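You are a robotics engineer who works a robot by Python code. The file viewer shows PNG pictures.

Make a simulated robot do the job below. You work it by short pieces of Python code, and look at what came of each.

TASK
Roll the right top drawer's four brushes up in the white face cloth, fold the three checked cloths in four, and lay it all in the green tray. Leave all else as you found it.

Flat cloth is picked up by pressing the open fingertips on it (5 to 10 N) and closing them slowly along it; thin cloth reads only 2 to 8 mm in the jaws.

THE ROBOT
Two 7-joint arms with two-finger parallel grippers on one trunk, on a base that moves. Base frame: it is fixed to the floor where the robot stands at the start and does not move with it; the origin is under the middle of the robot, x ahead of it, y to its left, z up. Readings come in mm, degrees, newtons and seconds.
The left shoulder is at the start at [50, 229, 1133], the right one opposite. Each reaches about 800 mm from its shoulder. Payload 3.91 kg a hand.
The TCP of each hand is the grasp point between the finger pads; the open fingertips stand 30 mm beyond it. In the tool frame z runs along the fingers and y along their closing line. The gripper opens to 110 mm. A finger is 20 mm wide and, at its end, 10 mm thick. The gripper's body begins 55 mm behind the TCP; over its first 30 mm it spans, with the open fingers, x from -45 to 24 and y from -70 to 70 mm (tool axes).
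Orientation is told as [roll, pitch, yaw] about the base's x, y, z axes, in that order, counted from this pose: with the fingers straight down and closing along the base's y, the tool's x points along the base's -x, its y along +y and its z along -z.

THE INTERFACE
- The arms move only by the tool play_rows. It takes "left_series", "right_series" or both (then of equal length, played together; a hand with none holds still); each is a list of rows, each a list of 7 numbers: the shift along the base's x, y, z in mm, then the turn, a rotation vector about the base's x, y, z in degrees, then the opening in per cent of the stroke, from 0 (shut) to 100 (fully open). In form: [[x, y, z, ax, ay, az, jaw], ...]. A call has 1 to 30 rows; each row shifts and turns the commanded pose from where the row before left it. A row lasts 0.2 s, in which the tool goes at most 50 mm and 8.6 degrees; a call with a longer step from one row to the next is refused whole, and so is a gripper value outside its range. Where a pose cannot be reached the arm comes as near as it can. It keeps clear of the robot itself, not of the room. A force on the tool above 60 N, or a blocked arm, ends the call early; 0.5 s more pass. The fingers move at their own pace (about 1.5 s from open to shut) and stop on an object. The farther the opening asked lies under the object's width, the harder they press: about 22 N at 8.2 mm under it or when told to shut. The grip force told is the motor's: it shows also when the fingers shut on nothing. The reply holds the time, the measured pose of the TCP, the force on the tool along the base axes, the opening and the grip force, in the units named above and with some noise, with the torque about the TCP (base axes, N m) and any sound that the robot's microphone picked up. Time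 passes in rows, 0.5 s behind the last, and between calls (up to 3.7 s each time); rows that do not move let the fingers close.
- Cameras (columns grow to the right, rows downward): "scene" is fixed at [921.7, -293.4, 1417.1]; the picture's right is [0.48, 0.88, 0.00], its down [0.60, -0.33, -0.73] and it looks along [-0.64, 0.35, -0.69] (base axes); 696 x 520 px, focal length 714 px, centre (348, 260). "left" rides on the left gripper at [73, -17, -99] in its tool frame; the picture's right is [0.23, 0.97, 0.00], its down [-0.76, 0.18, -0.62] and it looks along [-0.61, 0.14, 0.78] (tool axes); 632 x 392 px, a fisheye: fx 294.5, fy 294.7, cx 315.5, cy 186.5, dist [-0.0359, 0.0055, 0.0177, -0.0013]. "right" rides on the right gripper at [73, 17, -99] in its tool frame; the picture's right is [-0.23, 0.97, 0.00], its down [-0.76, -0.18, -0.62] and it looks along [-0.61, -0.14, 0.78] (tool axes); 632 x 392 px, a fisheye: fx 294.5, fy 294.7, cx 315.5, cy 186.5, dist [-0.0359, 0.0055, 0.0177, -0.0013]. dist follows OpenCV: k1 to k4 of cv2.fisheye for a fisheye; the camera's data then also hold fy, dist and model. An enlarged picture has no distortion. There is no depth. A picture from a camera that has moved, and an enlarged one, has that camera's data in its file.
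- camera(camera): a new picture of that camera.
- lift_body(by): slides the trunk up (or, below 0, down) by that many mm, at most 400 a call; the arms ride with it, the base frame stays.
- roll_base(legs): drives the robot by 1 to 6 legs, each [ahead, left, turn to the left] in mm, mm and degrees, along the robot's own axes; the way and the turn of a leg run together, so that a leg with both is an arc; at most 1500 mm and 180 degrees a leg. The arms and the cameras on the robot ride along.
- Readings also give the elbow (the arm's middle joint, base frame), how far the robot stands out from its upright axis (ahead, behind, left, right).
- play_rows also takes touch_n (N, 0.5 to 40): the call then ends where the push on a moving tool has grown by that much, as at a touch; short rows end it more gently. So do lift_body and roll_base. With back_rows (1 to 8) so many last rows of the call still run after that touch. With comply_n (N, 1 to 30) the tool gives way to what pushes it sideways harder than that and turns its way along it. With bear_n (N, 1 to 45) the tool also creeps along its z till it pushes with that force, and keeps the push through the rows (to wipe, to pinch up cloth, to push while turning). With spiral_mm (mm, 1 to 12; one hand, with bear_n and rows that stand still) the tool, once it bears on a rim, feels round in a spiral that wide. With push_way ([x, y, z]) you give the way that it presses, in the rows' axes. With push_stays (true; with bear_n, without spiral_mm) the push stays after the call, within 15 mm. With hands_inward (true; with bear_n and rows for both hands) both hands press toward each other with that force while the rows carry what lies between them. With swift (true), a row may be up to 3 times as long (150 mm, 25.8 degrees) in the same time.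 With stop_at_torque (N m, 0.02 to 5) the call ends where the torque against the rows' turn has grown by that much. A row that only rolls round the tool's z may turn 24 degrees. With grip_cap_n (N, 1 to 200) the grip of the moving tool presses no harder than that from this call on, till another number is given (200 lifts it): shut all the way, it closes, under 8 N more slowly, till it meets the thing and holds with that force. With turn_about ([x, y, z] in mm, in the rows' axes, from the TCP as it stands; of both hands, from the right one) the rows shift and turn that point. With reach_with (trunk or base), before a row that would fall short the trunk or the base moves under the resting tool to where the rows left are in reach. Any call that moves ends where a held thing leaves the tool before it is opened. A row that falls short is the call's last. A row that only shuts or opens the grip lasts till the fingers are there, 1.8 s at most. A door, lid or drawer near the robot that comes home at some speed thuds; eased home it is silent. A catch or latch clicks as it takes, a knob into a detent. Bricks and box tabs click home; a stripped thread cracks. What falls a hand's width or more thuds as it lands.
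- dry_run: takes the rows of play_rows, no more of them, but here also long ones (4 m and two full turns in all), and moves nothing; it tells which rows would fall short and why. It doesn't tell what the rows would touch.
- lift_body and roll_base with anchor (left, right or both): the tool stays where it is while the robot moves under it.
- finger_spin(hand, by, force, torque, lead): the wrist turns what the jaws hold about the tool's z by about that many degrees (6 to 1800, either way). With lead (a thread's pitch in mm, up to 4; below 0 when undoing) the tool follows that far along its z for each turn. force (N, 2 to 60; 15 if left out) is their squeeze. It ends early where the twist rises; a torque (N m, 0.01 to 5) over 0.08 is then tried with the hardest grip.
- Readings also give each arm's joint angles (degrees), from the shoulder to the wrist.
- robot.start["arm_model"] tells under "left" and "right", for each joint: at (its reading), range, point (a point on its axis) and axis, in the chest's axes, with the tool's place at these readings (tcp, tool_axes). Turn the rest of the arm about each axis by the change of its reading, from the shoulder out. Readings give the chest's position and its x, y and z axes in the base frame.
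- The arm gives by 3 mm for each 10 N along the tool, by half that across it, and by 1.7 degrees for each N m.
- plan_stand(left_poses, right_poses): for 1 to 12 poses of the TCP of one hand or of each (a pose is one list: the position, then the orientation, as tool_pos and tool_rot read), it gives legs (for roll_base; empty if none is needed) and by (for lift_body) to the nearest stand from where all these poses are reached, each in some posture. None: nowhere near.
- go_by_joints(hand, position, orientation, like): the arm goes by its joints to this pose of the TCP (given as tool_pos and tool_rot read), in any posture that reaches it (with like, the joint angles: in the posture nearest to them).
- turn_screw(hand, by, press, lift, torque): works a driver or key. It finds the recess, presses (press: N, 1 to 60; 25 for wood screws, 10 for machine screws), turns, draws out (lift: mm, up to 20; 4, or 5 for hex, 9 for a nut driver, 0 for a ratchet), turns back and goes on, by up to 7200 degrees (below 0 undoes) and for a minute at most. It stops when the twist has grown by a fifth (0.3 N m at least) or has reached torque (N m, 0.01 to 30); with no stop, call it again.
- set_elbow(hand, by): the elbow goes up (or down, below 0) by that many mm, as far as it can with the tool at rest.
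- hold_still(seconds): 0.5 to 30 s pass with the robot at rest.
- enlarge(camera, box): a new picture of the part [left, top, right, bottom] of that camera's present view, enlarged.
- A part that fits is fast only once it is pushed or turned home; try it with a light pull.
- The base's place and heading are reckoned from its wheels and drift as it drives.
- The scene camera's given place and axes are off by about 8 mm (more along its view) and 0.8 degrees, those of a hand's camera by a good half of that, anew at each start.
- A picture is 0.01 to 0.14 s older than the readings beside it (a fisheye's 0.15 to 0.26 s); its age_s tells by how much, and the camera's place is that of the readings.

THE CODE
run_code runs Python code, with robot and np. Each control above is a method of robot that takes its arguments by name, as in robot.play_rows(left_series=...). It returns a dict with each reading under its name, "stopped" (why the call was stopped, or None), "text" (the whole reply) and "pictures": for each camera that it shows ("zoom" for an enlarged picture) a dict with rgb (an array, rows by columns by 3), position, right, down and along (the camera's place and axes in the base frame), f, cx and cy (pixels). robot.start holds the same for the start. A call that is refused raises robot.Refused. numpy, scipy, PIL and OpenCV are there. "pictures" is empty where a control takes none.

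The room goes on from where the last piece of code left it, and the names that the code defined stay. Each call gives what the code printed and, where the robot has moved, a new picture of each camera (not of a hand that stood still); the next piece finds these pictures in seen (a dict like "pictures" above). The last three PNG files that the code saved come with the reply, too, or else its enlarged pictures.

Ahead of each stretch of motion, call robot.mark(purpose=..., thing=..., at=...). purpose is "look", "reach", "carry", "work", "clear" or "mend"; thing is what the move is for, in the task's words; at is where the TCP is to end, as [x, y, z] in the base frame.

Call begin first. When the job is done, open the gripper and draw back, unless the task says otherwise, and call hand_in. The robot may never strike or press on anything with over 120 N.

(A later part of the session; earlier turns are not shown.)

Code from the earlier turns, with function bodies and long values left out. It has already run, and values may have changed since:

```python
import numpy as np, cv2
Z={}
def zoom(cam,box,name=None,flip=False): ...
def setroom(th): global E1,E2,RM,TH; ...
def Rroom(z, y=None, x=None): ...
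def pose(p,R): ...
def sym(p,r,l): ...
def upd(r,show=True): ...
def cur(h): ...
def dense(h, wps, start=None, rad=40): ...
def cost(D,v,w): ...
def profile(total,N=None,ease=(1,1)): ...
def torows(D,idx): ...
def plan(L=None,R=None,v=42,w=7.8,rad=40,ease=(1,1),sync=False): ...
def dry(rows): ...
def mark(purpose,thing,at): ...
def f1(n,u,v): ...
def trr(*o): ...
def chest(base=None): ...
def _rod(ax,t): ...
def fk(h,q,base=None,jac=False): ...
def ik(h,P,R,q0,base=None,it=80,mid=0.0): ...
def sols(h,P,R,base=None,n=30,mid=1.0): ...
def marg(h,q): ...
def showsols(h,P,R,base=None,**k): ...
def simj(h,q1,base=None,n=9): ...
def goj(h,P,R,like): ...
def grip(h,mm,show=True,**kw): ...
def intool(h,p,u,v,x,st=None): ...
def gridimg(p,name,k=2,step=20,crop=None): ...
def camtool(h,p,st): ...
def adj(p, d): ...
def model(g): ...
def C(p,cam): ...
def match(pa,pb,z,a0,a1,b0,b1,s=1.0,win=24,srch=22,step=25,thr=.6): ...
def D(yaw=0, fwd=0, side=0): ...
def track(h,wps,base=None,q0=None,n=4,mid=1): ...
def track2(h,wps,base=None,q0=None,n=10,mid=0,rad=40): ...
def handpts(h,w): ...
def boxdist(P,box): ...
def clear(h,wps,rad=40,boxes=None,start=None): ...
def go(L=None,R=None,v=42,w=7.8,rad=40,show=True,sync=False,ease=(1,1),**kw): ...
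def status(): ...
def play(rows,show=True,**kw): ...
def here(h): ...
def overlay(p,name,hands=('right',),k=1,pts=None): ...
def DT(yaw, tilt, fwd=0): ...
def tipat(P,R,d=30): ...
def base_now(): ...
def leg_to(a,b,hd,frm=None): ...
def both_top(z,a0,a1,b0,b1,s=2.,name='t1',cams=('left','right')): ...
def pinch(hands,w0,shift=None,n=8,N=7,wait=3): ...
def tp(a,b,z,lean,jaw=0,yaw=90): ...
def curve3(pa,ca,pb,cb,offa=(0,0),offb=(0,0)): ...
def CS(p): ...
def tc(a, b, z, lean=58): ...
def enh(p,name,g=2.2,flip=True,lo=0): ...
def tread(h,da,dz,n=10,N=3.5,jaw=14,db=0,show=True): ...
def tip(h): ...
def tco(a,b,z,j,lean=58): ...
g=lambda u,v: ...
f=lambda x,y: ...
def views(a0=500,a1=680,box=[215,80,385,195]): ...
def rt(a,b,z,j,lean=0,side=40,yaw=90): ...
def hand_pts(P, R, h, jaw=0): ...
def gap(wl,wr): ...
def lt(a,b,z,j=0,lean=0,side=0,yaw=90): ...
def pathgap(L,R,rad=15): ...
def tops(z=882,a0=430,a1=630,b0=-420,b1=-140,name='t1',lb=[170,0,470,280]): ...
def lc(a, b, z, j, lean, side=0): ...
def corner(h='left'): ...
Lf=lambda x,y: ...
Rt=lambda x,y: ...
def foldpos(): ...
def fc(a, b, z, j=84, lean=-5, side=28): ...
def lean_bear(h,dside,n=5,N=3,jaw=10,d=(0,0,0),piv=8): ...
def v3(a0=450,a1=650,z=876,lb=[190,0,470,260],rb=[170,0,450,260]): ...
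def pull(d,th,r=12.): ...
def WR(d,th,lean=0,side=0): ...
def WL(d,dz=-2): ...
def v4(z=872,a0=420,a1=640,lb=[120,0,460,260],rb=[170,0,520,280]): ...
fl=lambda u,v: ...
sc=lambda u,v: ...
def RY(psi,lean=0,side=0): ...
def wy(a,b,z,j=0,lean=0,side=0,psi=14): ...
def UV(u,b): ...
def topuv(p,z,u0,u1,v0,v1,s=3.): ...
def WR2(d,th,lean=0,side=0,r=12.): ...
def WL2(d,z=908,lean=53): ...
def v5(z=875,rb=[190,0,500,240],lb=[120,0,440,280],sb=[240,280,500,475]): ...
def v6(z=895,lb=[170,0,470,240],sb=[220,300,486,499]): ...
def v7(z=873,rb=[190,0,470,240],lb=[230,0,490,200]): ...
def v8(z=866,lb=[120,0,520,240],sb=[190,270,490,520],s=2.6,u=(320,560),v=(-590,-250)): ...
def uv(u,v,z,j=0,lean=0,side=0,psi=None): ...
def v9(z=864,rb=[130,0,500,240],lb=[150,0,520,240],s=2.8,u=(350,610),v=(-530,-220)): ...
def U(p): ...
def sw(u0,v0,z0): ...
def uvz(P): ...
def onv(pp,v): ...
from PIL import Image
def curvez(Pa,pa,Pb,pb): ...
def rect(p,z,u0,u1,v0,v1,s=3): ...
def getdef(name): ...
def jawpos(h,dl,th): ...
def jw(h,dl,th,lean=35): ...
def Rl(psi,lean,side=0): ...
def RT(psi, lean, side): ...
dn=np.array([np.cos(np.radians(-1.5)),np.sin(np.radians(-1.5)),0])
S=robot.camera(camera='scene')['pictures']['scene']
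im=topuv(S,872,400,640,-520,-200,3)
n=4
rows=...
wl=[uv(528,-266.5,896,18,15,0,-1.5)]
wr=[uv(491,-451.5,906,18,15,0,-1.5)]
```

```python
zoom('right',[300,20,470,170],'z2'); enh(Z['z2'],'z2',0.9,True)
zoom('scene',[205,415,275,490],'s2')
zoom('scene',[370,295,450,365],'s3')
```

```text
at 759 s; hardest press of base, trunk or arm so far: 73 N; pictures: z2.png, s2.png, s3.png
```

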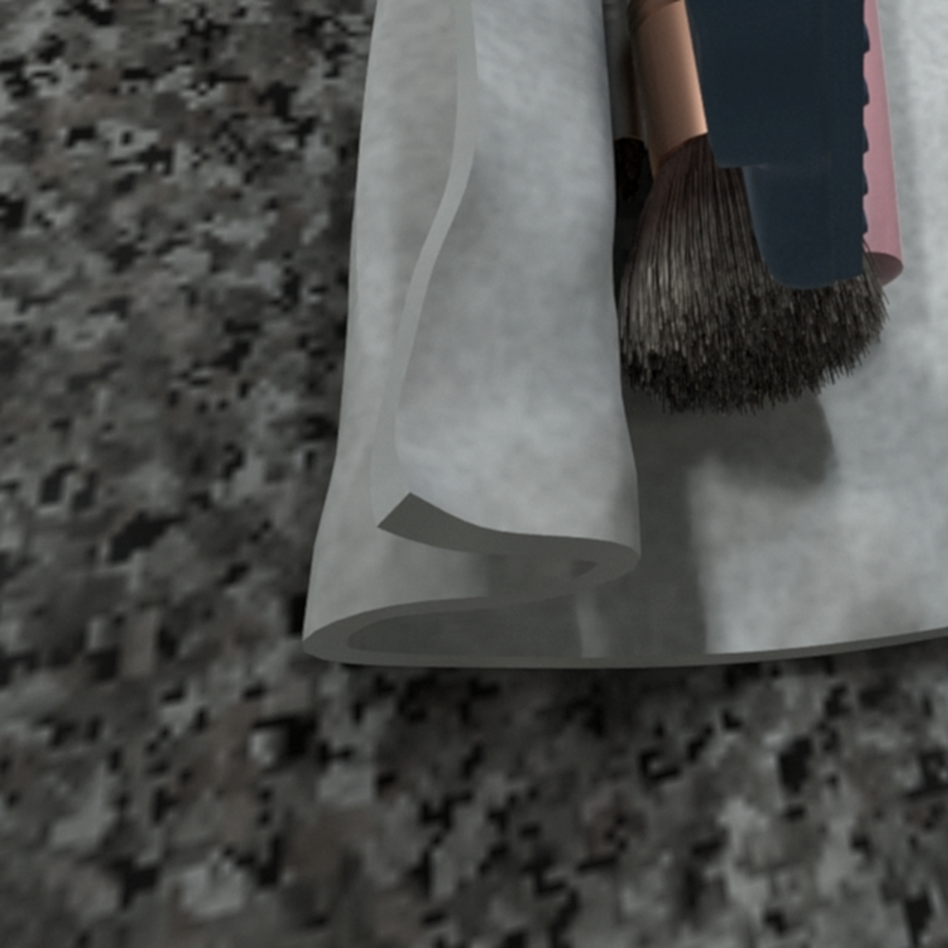

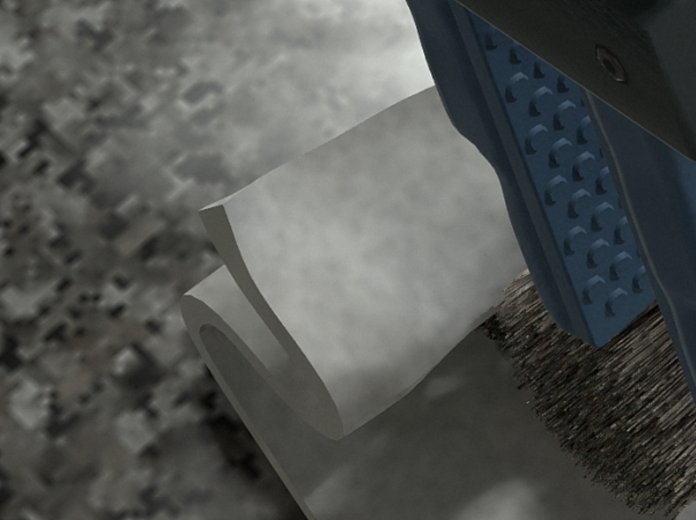

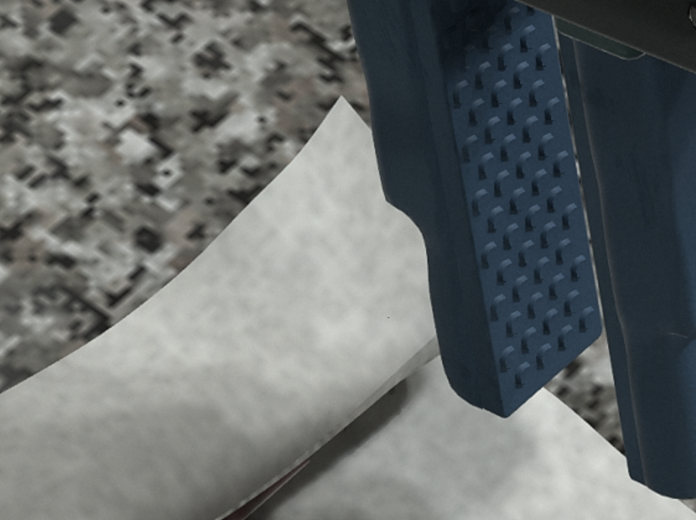

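```python
def T(*a):
    t=trr(*a); return uvz(np.array(t[0])).round(1),t[1]
print('L corner',T((Z['z3'],*fl(372,252)),(Z['s3'],*sc(343,96))))
print('L far corner ref',T((Z['z3'],*fl(801,453)),(S,538,417.5)))
print('pink ferrule ref',T((Z['z3'],*fl(522,556)),(Z['s1'],*sc(540,245))))
print('R corner',T((Z['z2'],*fl(395,510)),(Z['s2'],*sc(212,208))))
print('R near apex',T((Z['z2'],*fl(303,640)),(Z['s2'],*sc(182,300))))
print('R rev apex',T((Z['z2'],*fl(640,555)),(Z['s2'],*sc(338,437))))
print(Z['s2']['rgb'].shape,Z['s3']['rgb'].shape,getdef('sc')[-1:],getdef('fl')[-1:])
```

```text
L corner (array([ 488.4, -310.1,  979.5]), [5.9, 5.9])
L far corner ref (array([ 620.7, -274.1,  875.7]), [2.2, 2.2])
pink ferrule ref (array([ 490.1, -354. ,  969.7]), [31.9, 31.9])
R corner (array([ 433.6, -489.2,  950.4]), [1.0, 1.0])
R near apex (array([ 428. , -489.8,  934.1]), [1.0, 1.0])
R rev apex (array([ 447.7, -493. ,  938.6]), [0.5, 0.5])
(520, 696, 3) (520, 696, 3) [] ["def fl(p,u,v,k=2):  # pixel of a k-times enlarged, flipped picture -> original\n    h,w=p['rgb'].shape[:2]; return (p,(w*k-1-u+.5)/k-.5,(h*k-1-v+.5)/k-.5)"]
at 759 s; hardest press of base, trunk or arm so far: 73 N; pictures: none, as the robot has not moved
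```

```python
print('L corner',T((Z['z3'],*fl(372,252)),(Z['s3'],343,96)))
print('L far corner ref',T((Z['z3'],*fl(801,453)),(S,538,417.5)))
print('pink ferrule ref',T((Z['z3'],*fl(522,556)),(Z['s1'],540,245)))
print('R corner',T((Z['z2'],*fl(395,510)),(Z['s2'],212,208)))
print('R near apex',T((Z['z2'],*fl(303,640)),(Z['s2'],182,300)))
print('R rev apex',T((Z['z2'],*fl(640,555)),(Z['s2'],338,437)))
print('pink end',T((Z['z2'],*fl(885,268)),(Z['s1'],293,438)))
```

```text
L corner (array([ 478. , -266.1,  924.9]), [2.5, 2.5])
L far corner ref (array([ 620.7, -274.1,  875.7]), [2.2, 2.2])
pink ferrule ref (array([ 524.6, -317.7,  885.3]), [4.2, 4.2])
R corner (array([ 434.4, -482.3,  928.8]), [0.6, 0.6])
R near apex (array([ 426.9, -482.8,  904.4]), [0.2, 0.2])
R rev apex (array([ 453.9, -485.5,  905.4]), [0.7, 0.7])
pink end (array([ 493.9, -456. ,  891.5]), [2.4, 2.4])
at 759 s; hardest press of base, trunk or arm so far: 73 N; pictures: none, as the robot has not moved
```

```python
wl=[uv(515,-272,928,10,10,0,-1.5),uv(452,-275,930,0,5,0,-1.5),uv(438,-274,886,0,5,0,-1.5)]
wr=[uv(480,-449,930,10,10,0,-1.5),uv(416,-440,930,0,5,0,-1.5),uv(403,-438,886,0,5,0,-1.5)]
wl+=[uv(476,-280,891,0,5,0,-1.5),uv(498,-283,895,0,5,0,-1.5),uv(511,-285,895,0,5,0,-1.5)]
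wr+=[uv(440,-444,893,0,5,0,-1.5),uv(461,-447,903,0,5,0,-1.5),uv(475,-449,903,0,5,0,-1.5)]
print(pathgap(wl,wr,10))
mark('mend','face cloth: turn the folded-back strip forward',wr[-1][0])
r=go(L=wl[:3],R=wr[:3],v=22,w=5,rad=15,sync=True,show=False,ease=(1,0))
r=go(L=wl[3:],R=wr[3:],v=10,w=5,rad=10,sync=True,ease=(0,1))
v9(885,u=(400,580),v=(-520,-200),s=3)
zoom('scene',[190,280,470,520],'s1')
```

```text
[45.0, 42.6, 40.4, 38.1, 35.0, 31.4, 28.0, 25.7, 25.2, 24.9, 24.6, 24.5, 24.6, 24.6, 24.7, 24.7, 24.7, 24.7, 24.7, 24.7, 24.7]
t=763.4
 left: [ 541.9 -216.   925.7] z[ 0.08  0.   -1.  ] y[-1.    0.02 -0.08] F[-0.8  0.3  0.1] w=0.0 g=17.4 q=[102, 12, -122, 89, -82, 60, -18] elb=[ 418.   27. 1254.]
 right: [ 527.4 -383.5  933.1] z[ 0.09 -0.   -1.  ] y[-1.    0.02 -0.09] F[ 0.3 -0.1  0.3] w=0.0 g=16.9 q=[103, 31, -122, 102, 91, -62, -20] elb=[ 385. -622. 1254.]
 chest [  65. -248. 1203.] hd 0.1
left u,v,z 511.6 -285.1 895.8
right u,v,z 475.4 -449.4 903.2
at 763 s; hardest press of base, trunk or arm so far: 73 N; pictures: scene, right, left, z3.png, t1.png, s1.png
```

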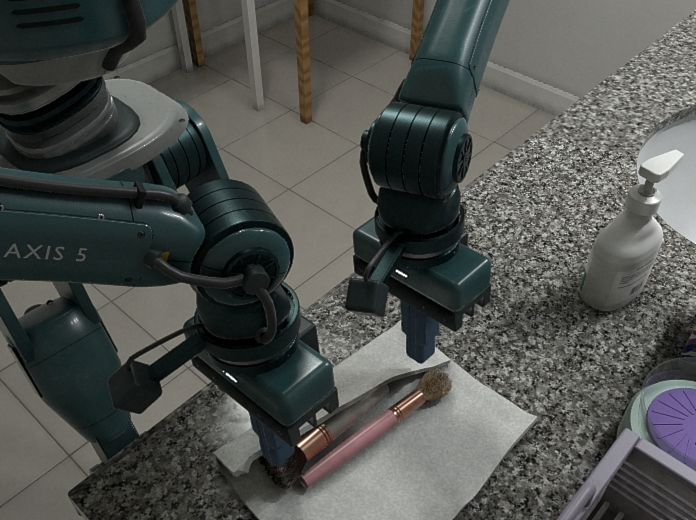

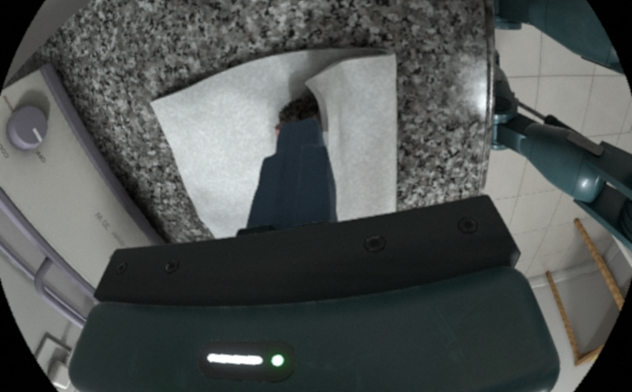

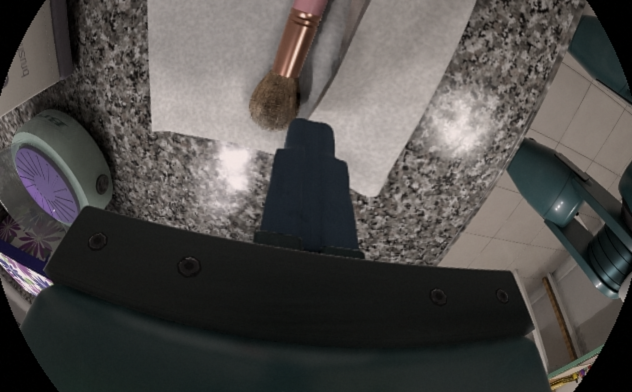

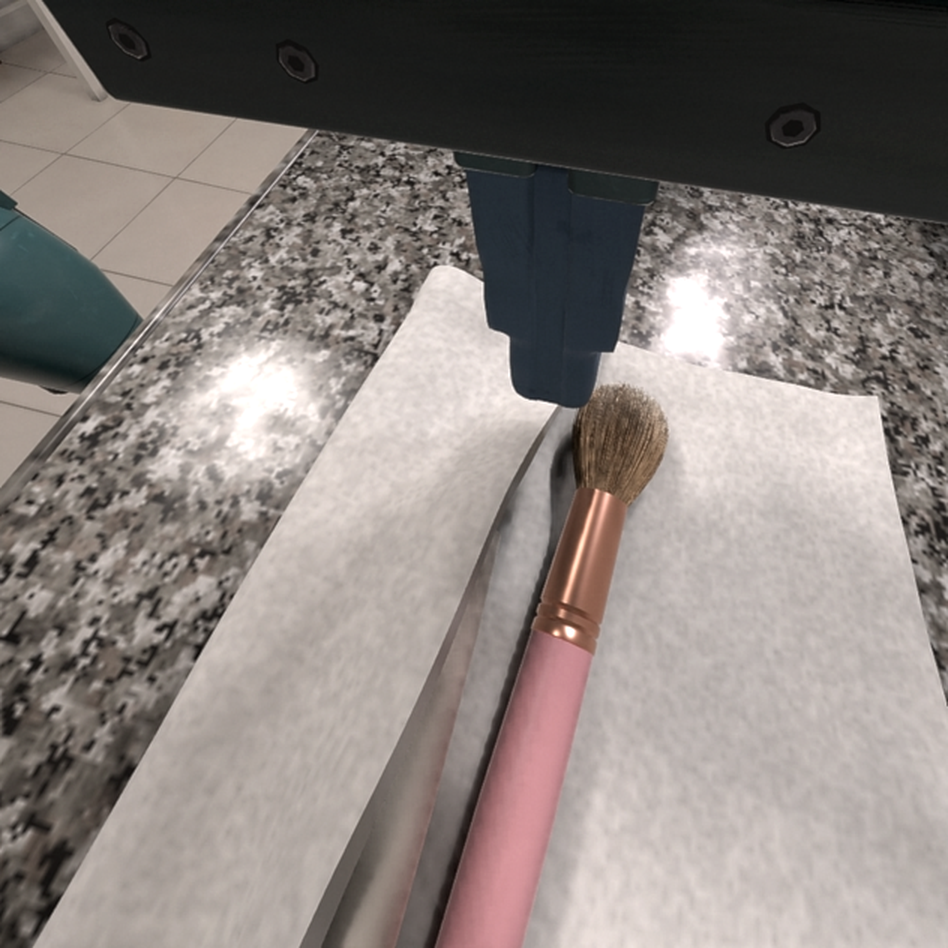

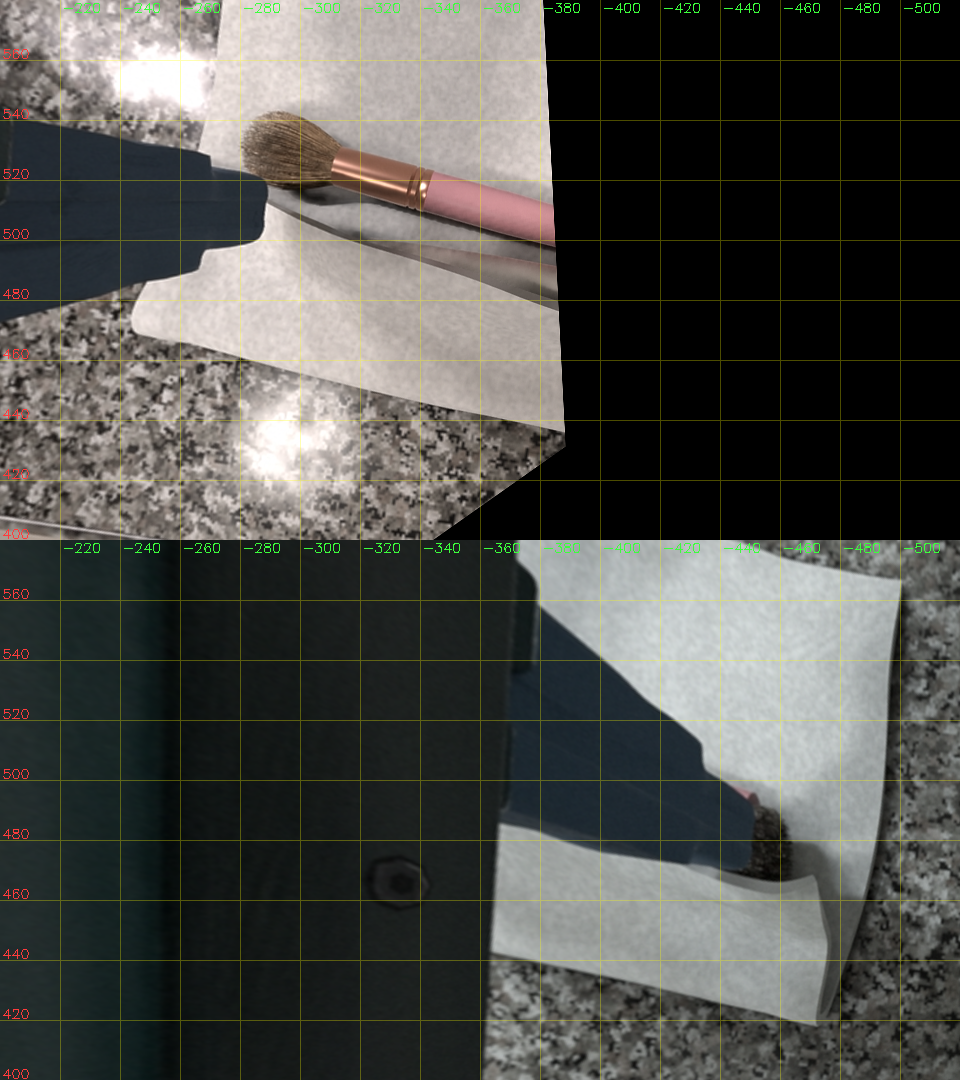

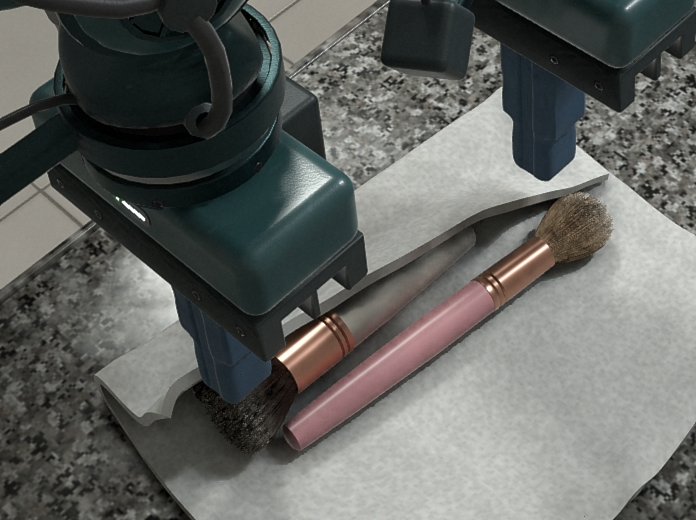

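```python
def apex(v): return float(np.interp(-v,[245,320,385,455,472],[468,450,437,423,419]))
wl=[uv(505,-287,912,0,0,0,-3),uv(apex(-298)+6,-298,905,0,0,0,-3),uv(apex(-298)+5,-298,865.5,0,0,0,-3)]
wr=[uv(470,-451,920,0,0,0,-3),uv(apex(-462)+7,-462,912,0,0,0,-3),uv(apex(-462)+6,-462,867,0,0,0,-3)]
print(pathgap(wl,wr,10))
mark('work','face cloth: press the inner fold',wr[-1][0])
r=go(L=wl,R=wr,v=14,w=5,rad=14,sync=True)
v9(875,u=(400,580),v=(-520,-200),s=3)
zoom('scene',[190,280,470,520],'s1')
```

```text
[24.0, 24.1, 24.3, 24.4, 24.5, 24.6, 24.6, 24.7, 24.6, 24.5, 24.5, 24.4, 24.4, 24.3, 24.3, 24.3, 24.3, 24.3, 24.3, 24.3, 24.3]
t=765.8
 left: [ 494.6 -235.3  895.6] z[ 0. -0. -1.] y[-1.    0.05 -0.  ] F[-0.9  0.1  2.6] w=0.0 g=17.3 q=[99, 9, -123, 92, -81, 58, -15] elb=[ 422.   13. 1239.]
 right: [ 483.8 -402.1  897.7] z[-0.01 -0.   -1.  ] y[-1.    0.05  0.01] F[0.  0.  1.3] w=0.0 g=17.8 q=[99, 35, -124, 107, 90, -60, -17] elb=[ 378. -640. 1236.]
 chest [  65. -248. 1204.] hd 0.1
left u,v,z 459.7 -298.0 865.6
right u,v,z 427.0 -461.8 867.7
at 766 s; hardest press of base, trunk or arm so far: 73 N; pictures: scene, right, left, z3.png, t1.png, s1.png
```

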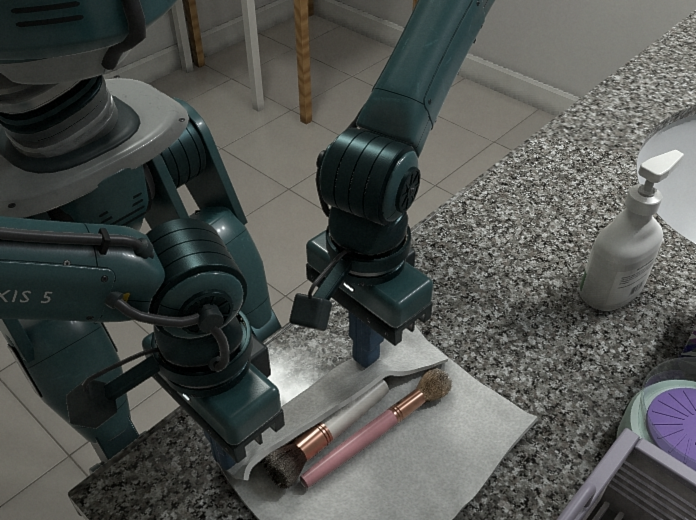

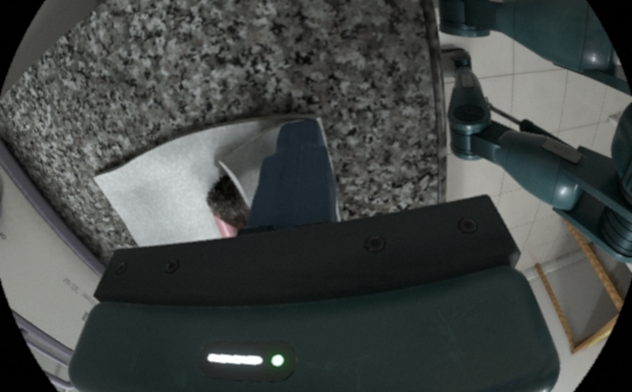

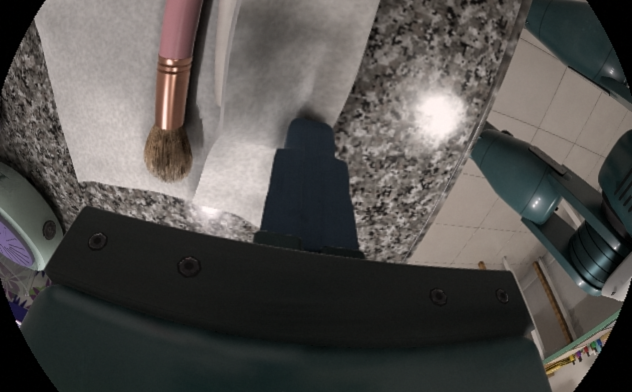

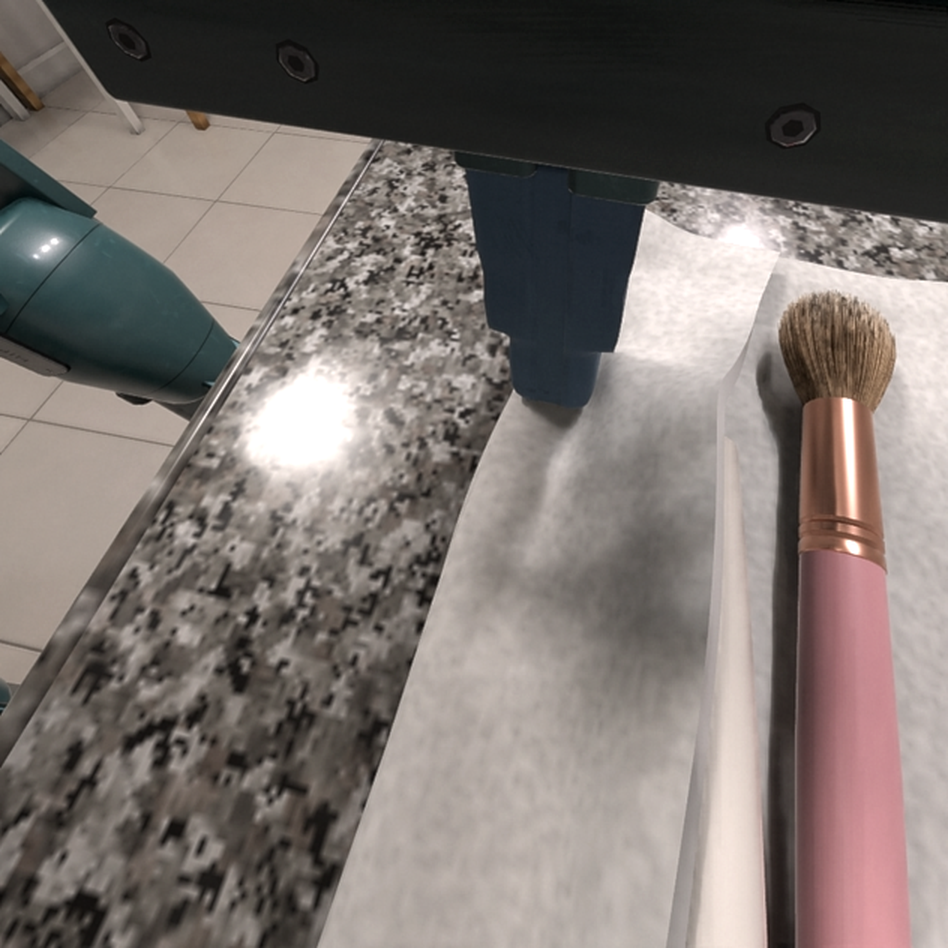

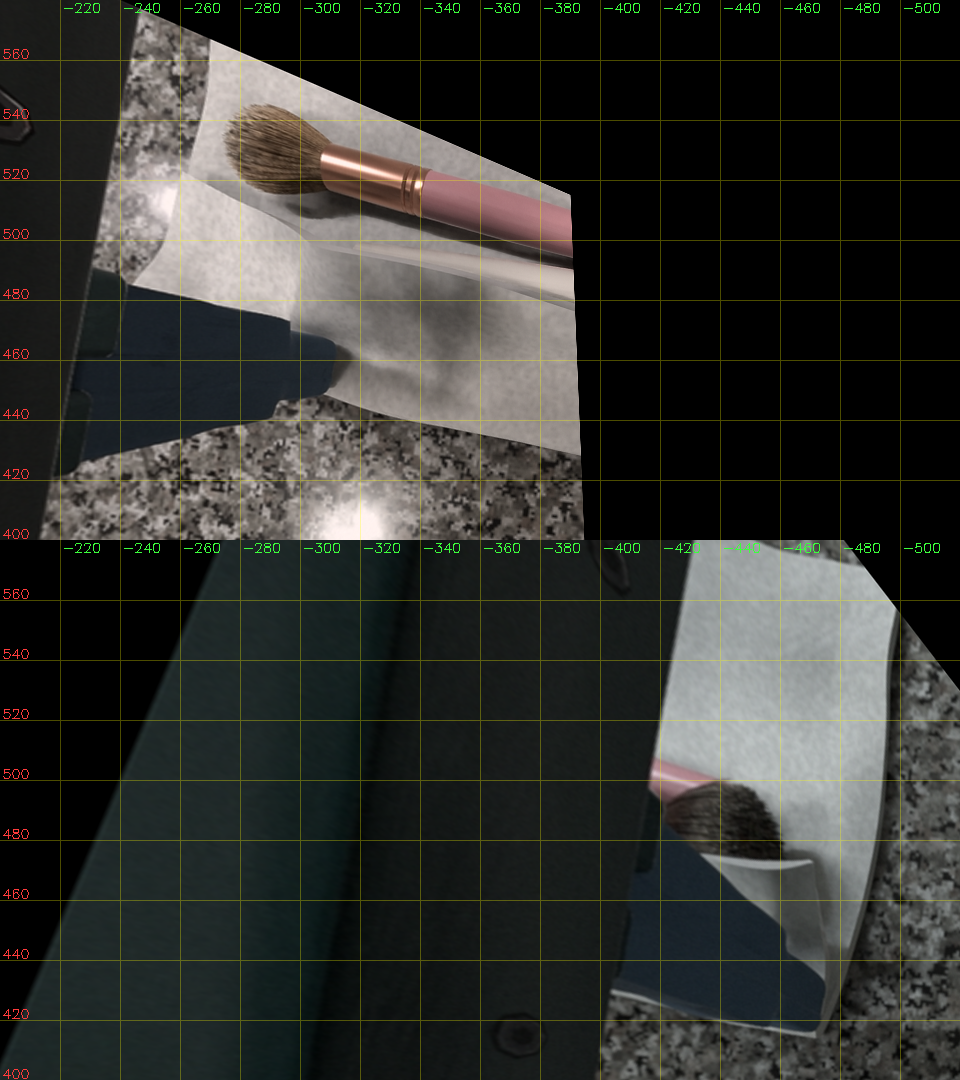

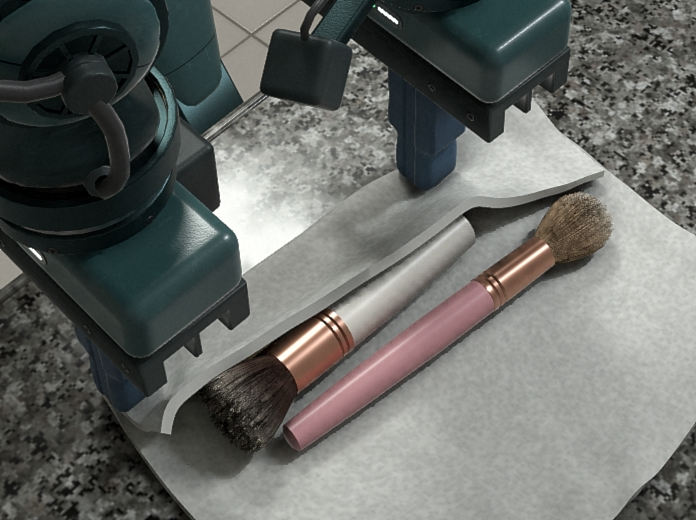

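```python
def apex(v): return float(np.interp(-v,[250,308,360,415,470],[461,448,436,425,415]))
def tap(h,v0,v1,up=884):
    z=865.3 if h=='left' else 866.6
    return [uv(apex(v0)+9,v0,up,0,0,0,-3),uv(apex(v1)+9,v1,up,0,0,0,-3),uv(apex(v1)+9,v1,z,0,0,0,-3)]
r=go(L=tap('left',-298,-254),R=tap('right',-462,-418),v=16,rad=10,sync=True)
# left hand goes on to its far corner while the right one presses the middle
wl=[uv(472,-245,915,10,0,0,-3),uv(520,-190,930,29,0,0,-2)]
wr=tap('right',-418,-362)
print(pathgap(wl,wr,10))
r=go(L=wl,R=wr,v=22,rad=12)
v9(875,u=(400,640),v=(-520,-200),s=2.8)
zoom('scene',[190,280,470,520],'s1')
```

```text
t=767.6
 left: [ 498.4 -190.3  895.7] z[ 0.   -0.01 -1.  ] y[-1.    0.05 -0.  ] F[-0.3  0.1  3.4] w=0.0 g=17.6 q=[100, 16, -124, 96, -83, 57, -18] elb=[ 414.   53. 1244.]
 right: [ 484.3 -357.9  897. ] z[ 0.  0. -1.] y[-1.    0.05 -0.  ] F[ 0.6 -0.3  2.2] w=0.0 g=17.5 q=[98, 28, -122, 105, 90, -60, -12] elb=[ 397. -606. 1234.]
 chest [  65. -248. 1204.] hd 0.1
[26.0, 26.7, 27.4, 28.3, 29.1, 29.4, 29.1, 27.5, 21.3, 13.7, 8.3, 6.6, 5.5, 3.1, 6.9, 12.5, 17.9, 24.1, 30.3, 36.7, 42.9]
t=769.9
 left: [ 539.9 -119.3  959.1] z[-0.  0. -1.] y[-1.    0.03  0.  ] F[-0.7  0.2  0.2] w=30.1 g=0.1 q=[106, 27, -123, 95, -76, 65, -31] elb=[ 389.  108. 1273.]
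 right: [ 488.1 -300.3  896.2] z[-0. -0. -1.] y[-1.    0.05  0.  ] F[ 0.7 -0.2  2.9] w=0.0 g=17.2 q=[96, 18, -120, 98, 93, -62, -9] elb=[ 416. -556. 1227.]
 chest [  65. -248. 1204.] hd 0.1
left u,v,z 519.6 -188.6 929.1
right u,v,z 444.6 -361.5 866.2
at 770 s; hardest press of base, trunk or arm so far: 73 N; pictures: scene, right, left, z3.png, t1.png, s1.png
```

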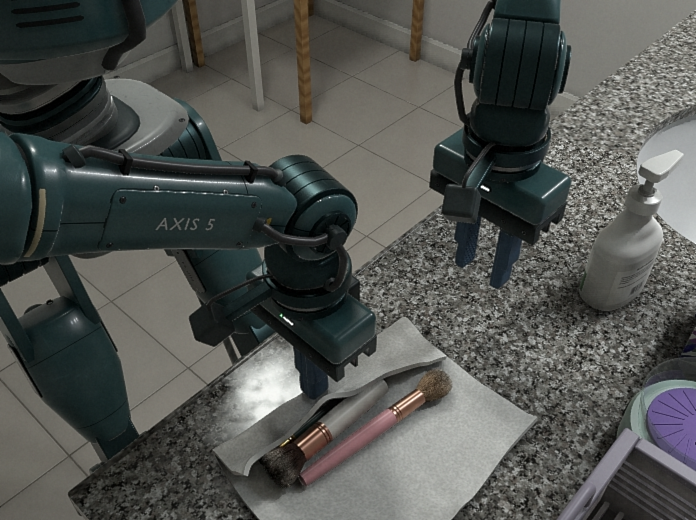

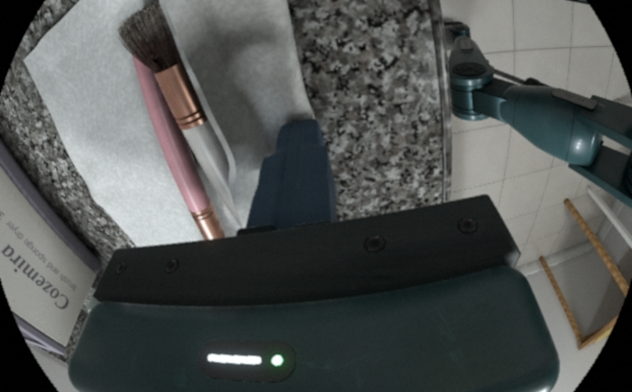

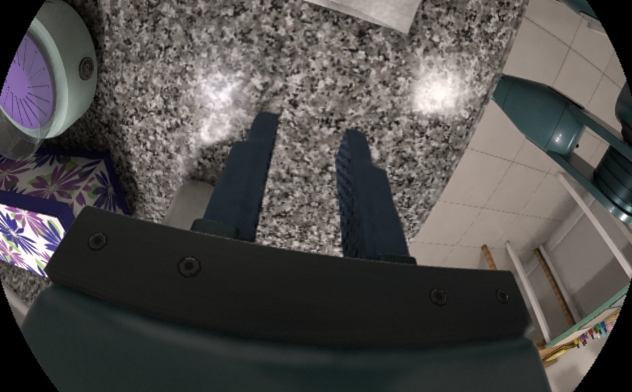

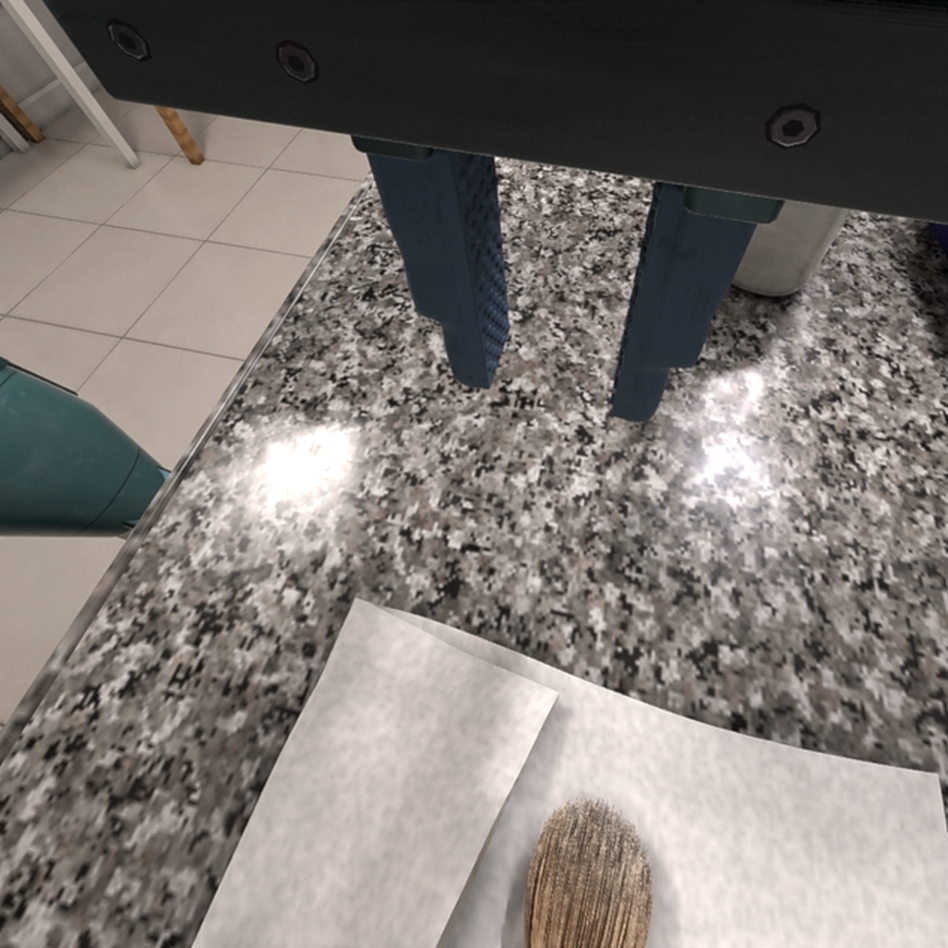

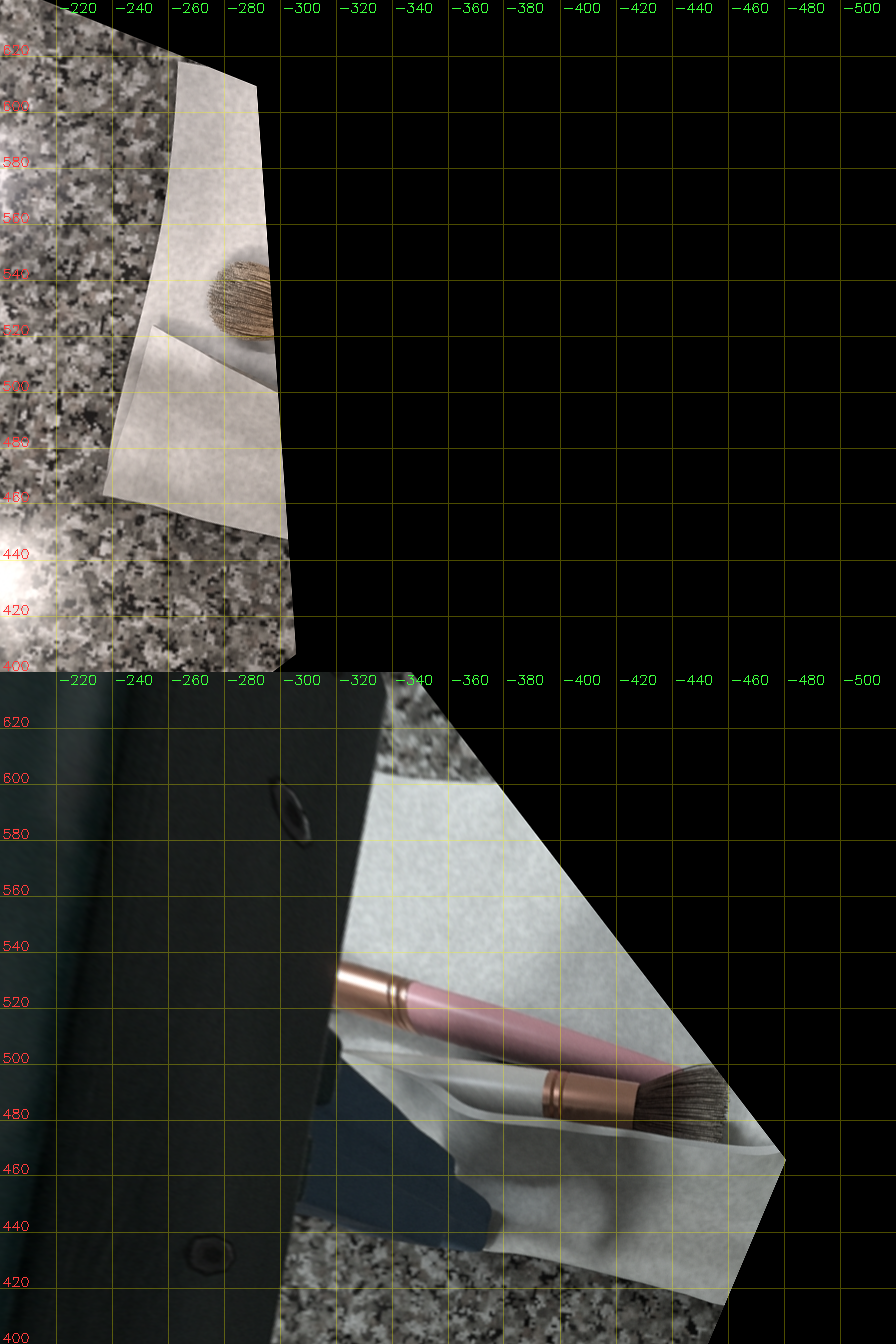

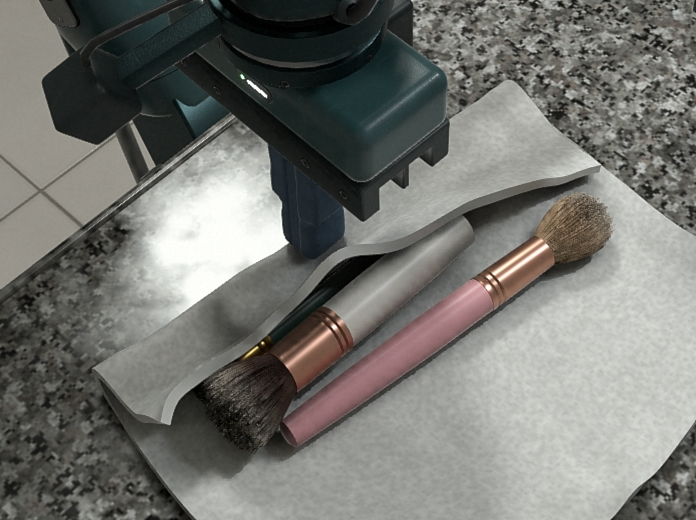

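```python
wl=[uv(560,-225,930,29,0,0,-1.5),uv(592,-288,900,29,0,0,-1.5)]
wr=[uv(450,-375,925,12,0,0,-3),uv(530,-455,930,29,0,0,-1.5),uv(558,-472,900,29,0,0,-1.5)]
g=pathgap(wl,wr,25); print(g); assert min(g)>20
mark('reach','face cloth: far corners',uv(558,-472,865,29,0,0,-1.5)[0])
r=go(L=wl,R=wr,v=26,rad=25)
v9(863,u=(400,640),v=(-530,-220),s=2.8)
zoom('scene',[190,280,470,520],'s1')
```

```text
[42.9, 42.0, 41.3, 39.2, 36.5, 35.9, 35.7, 37.2, 42.4, 48.5, 55.0, 59.5, 64.1, 67.1, 65.9, 62.8, 59.4, 55.6, 51.8, 47.9, 44.1]
t=772.4
 left: [ 625.  -209.6  930.3] z[-0. -0. -1.] y[-1.    0.03  0.  ] F[-0.5  0.3  0.2] w=30.1 g=0.0 q=[94, 5, -117, 59, -71, 70, -43] elb=[ 425.   -8. 1218.]
 right: [ 614.4 -396.   929.5] z[ 0.01 -0.   -1.  ] y[-1.    0.03 -0.01] F[ 0.1 -0.3  0.5] w=27.7 g=0.1 q=[96, 24, -116, 74, 102, -69, -42] elb=[ 406. -586. 1224.]
 chest [  65. -248. 1204.] hd 0.1
left u,v,z 592.3 -289.5 900.3
right u,v,z 557.6 -472.8 899.5
at 772 s; hardest press of base, trunk or arm so far: 73 N; pictures: scene, right, left, z3.png, t1.png, s1.png
```

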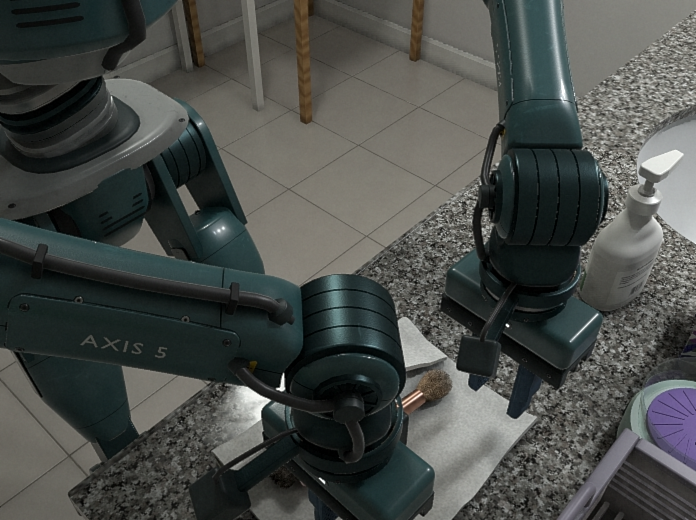

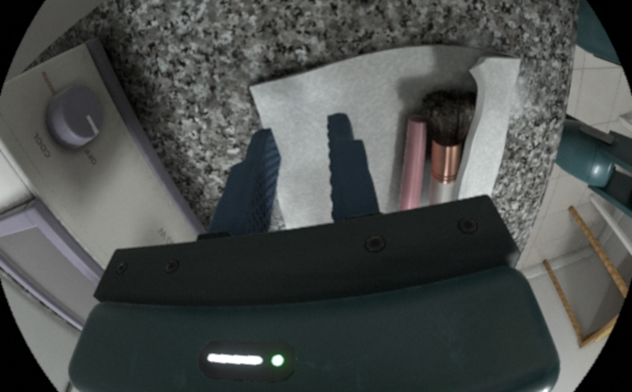

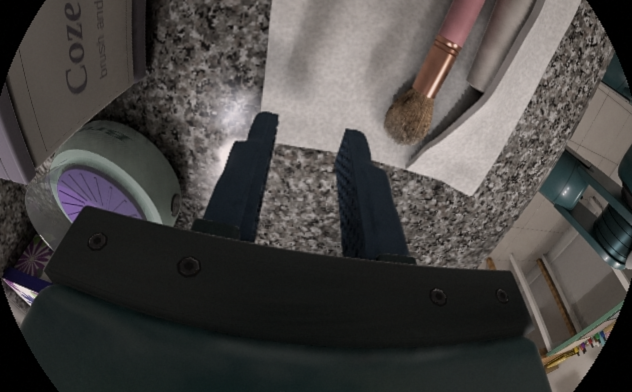

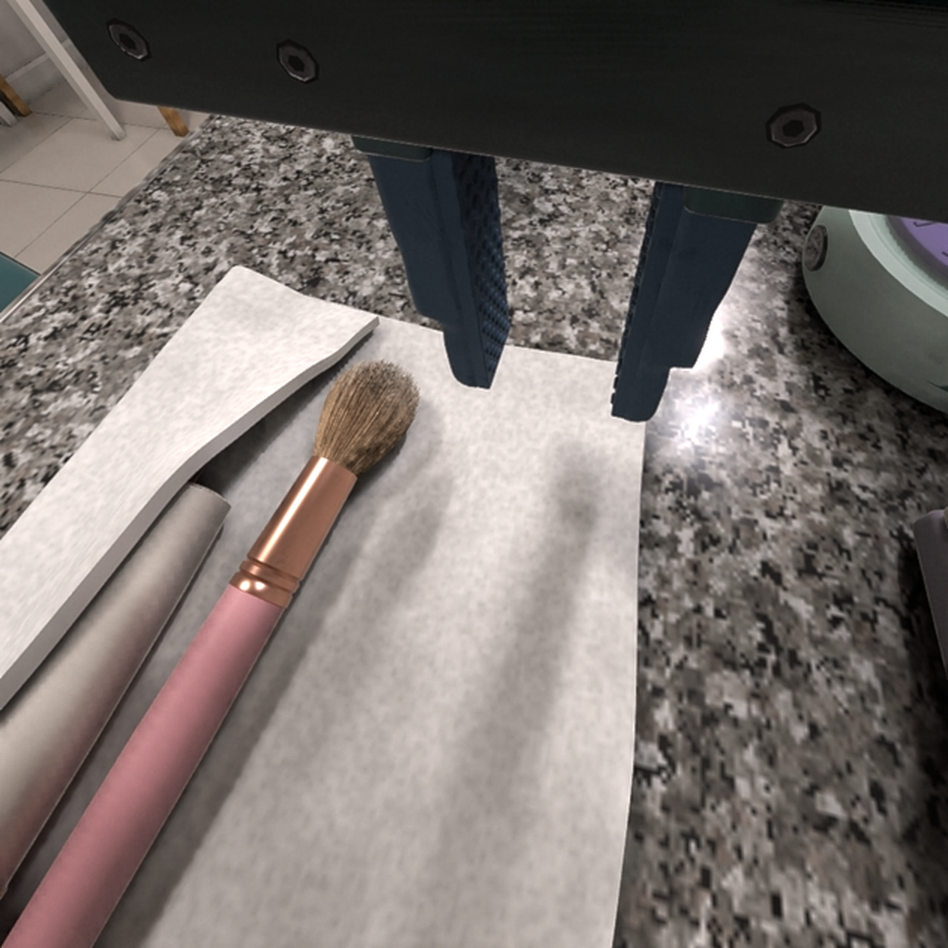

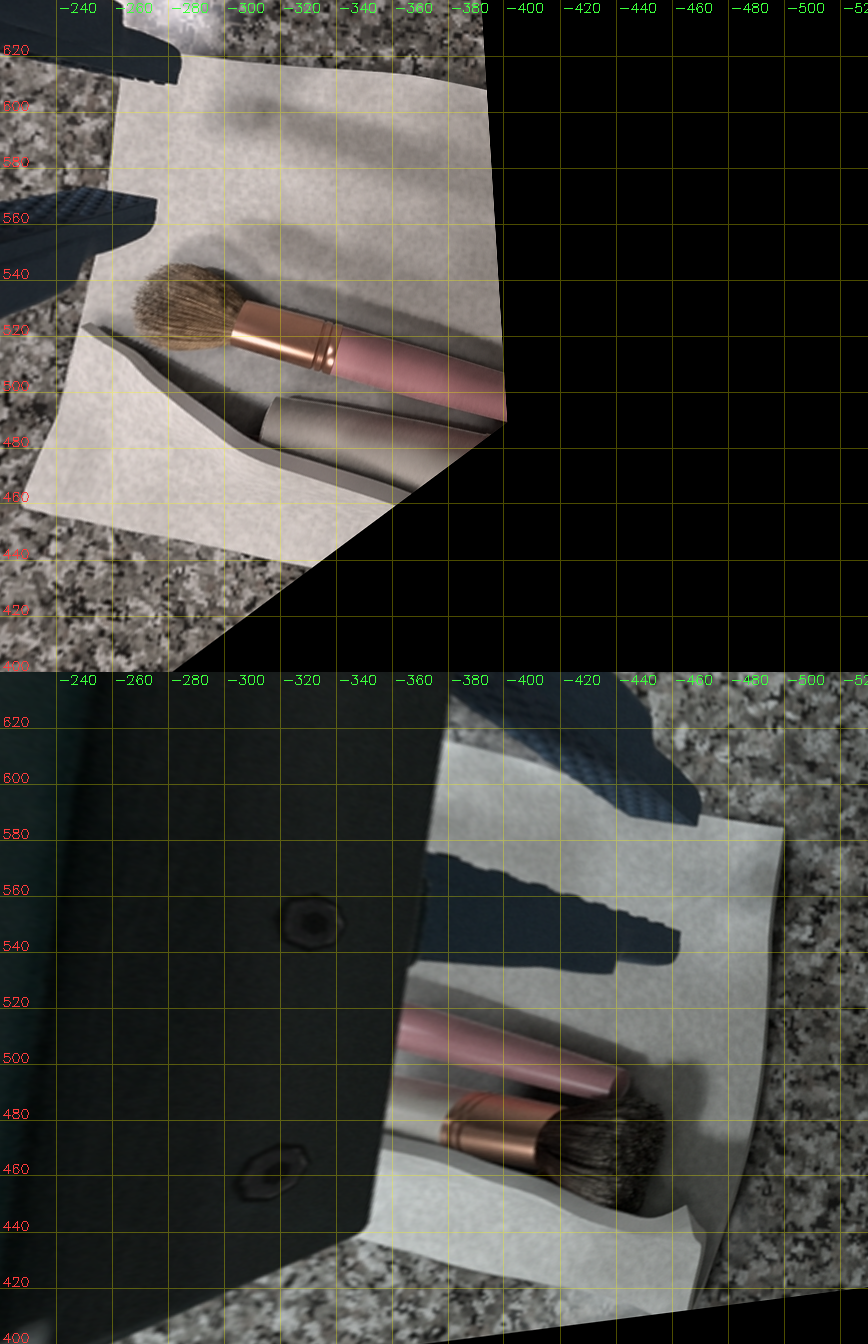

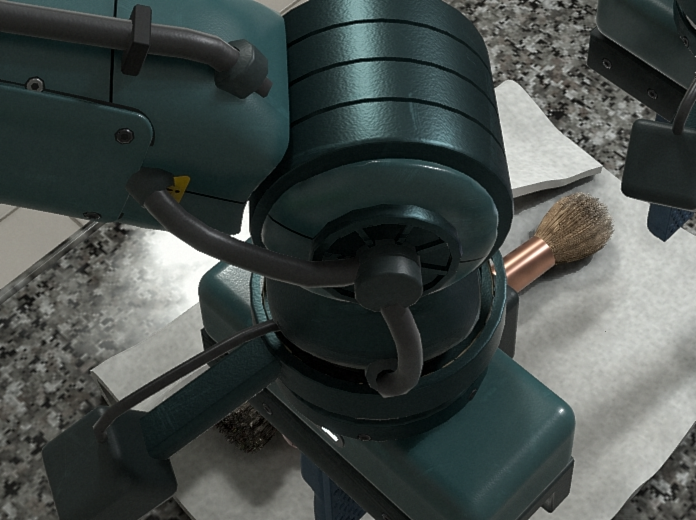

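```python
r=go(L=[uv(597,-286,864,29,0,0,-1.5)],R=[uv(566,-472,865,29,0,0,-1.5)],v=18,sync=True,show=False)
r=pinch(['left','right'],29,shift=-11*dn,n=9,N=6,wait=2)
print([U(tip(h)) for h in('left','right')])
```

```text
t=776.5
 left: [ 618.6 -205.9  890.5] z[ 0. -0. -1.] y[-1.    0.03 -0.  ] F[ 0.9 -0.1  5.7] w=4.1 g=17.4 q=[90, 5, -119, 59, -74, 66, -42] elb=[ 425.   -7. 1197.]
 right: [ 612.9 -392.3  892.8] z[ 0. -0. -1.] y[-1.    0.03 -0.  ] F[ 1.8 -0.3  5.9] w=5.1 g=5.6 q=[91, 23, -116, 72, 100, -66, -42] elb=[ 408. -579. 1201.]
 chest [  64. -248. 1204.] hd 0.1
[array([ 586.5, -284.9,  860.5]), array([ 556.6, -469. ,  862.8])]
at 777 s; hardest press of base, trunk or arm so far: 73 N; pictures: scene, right, left
```

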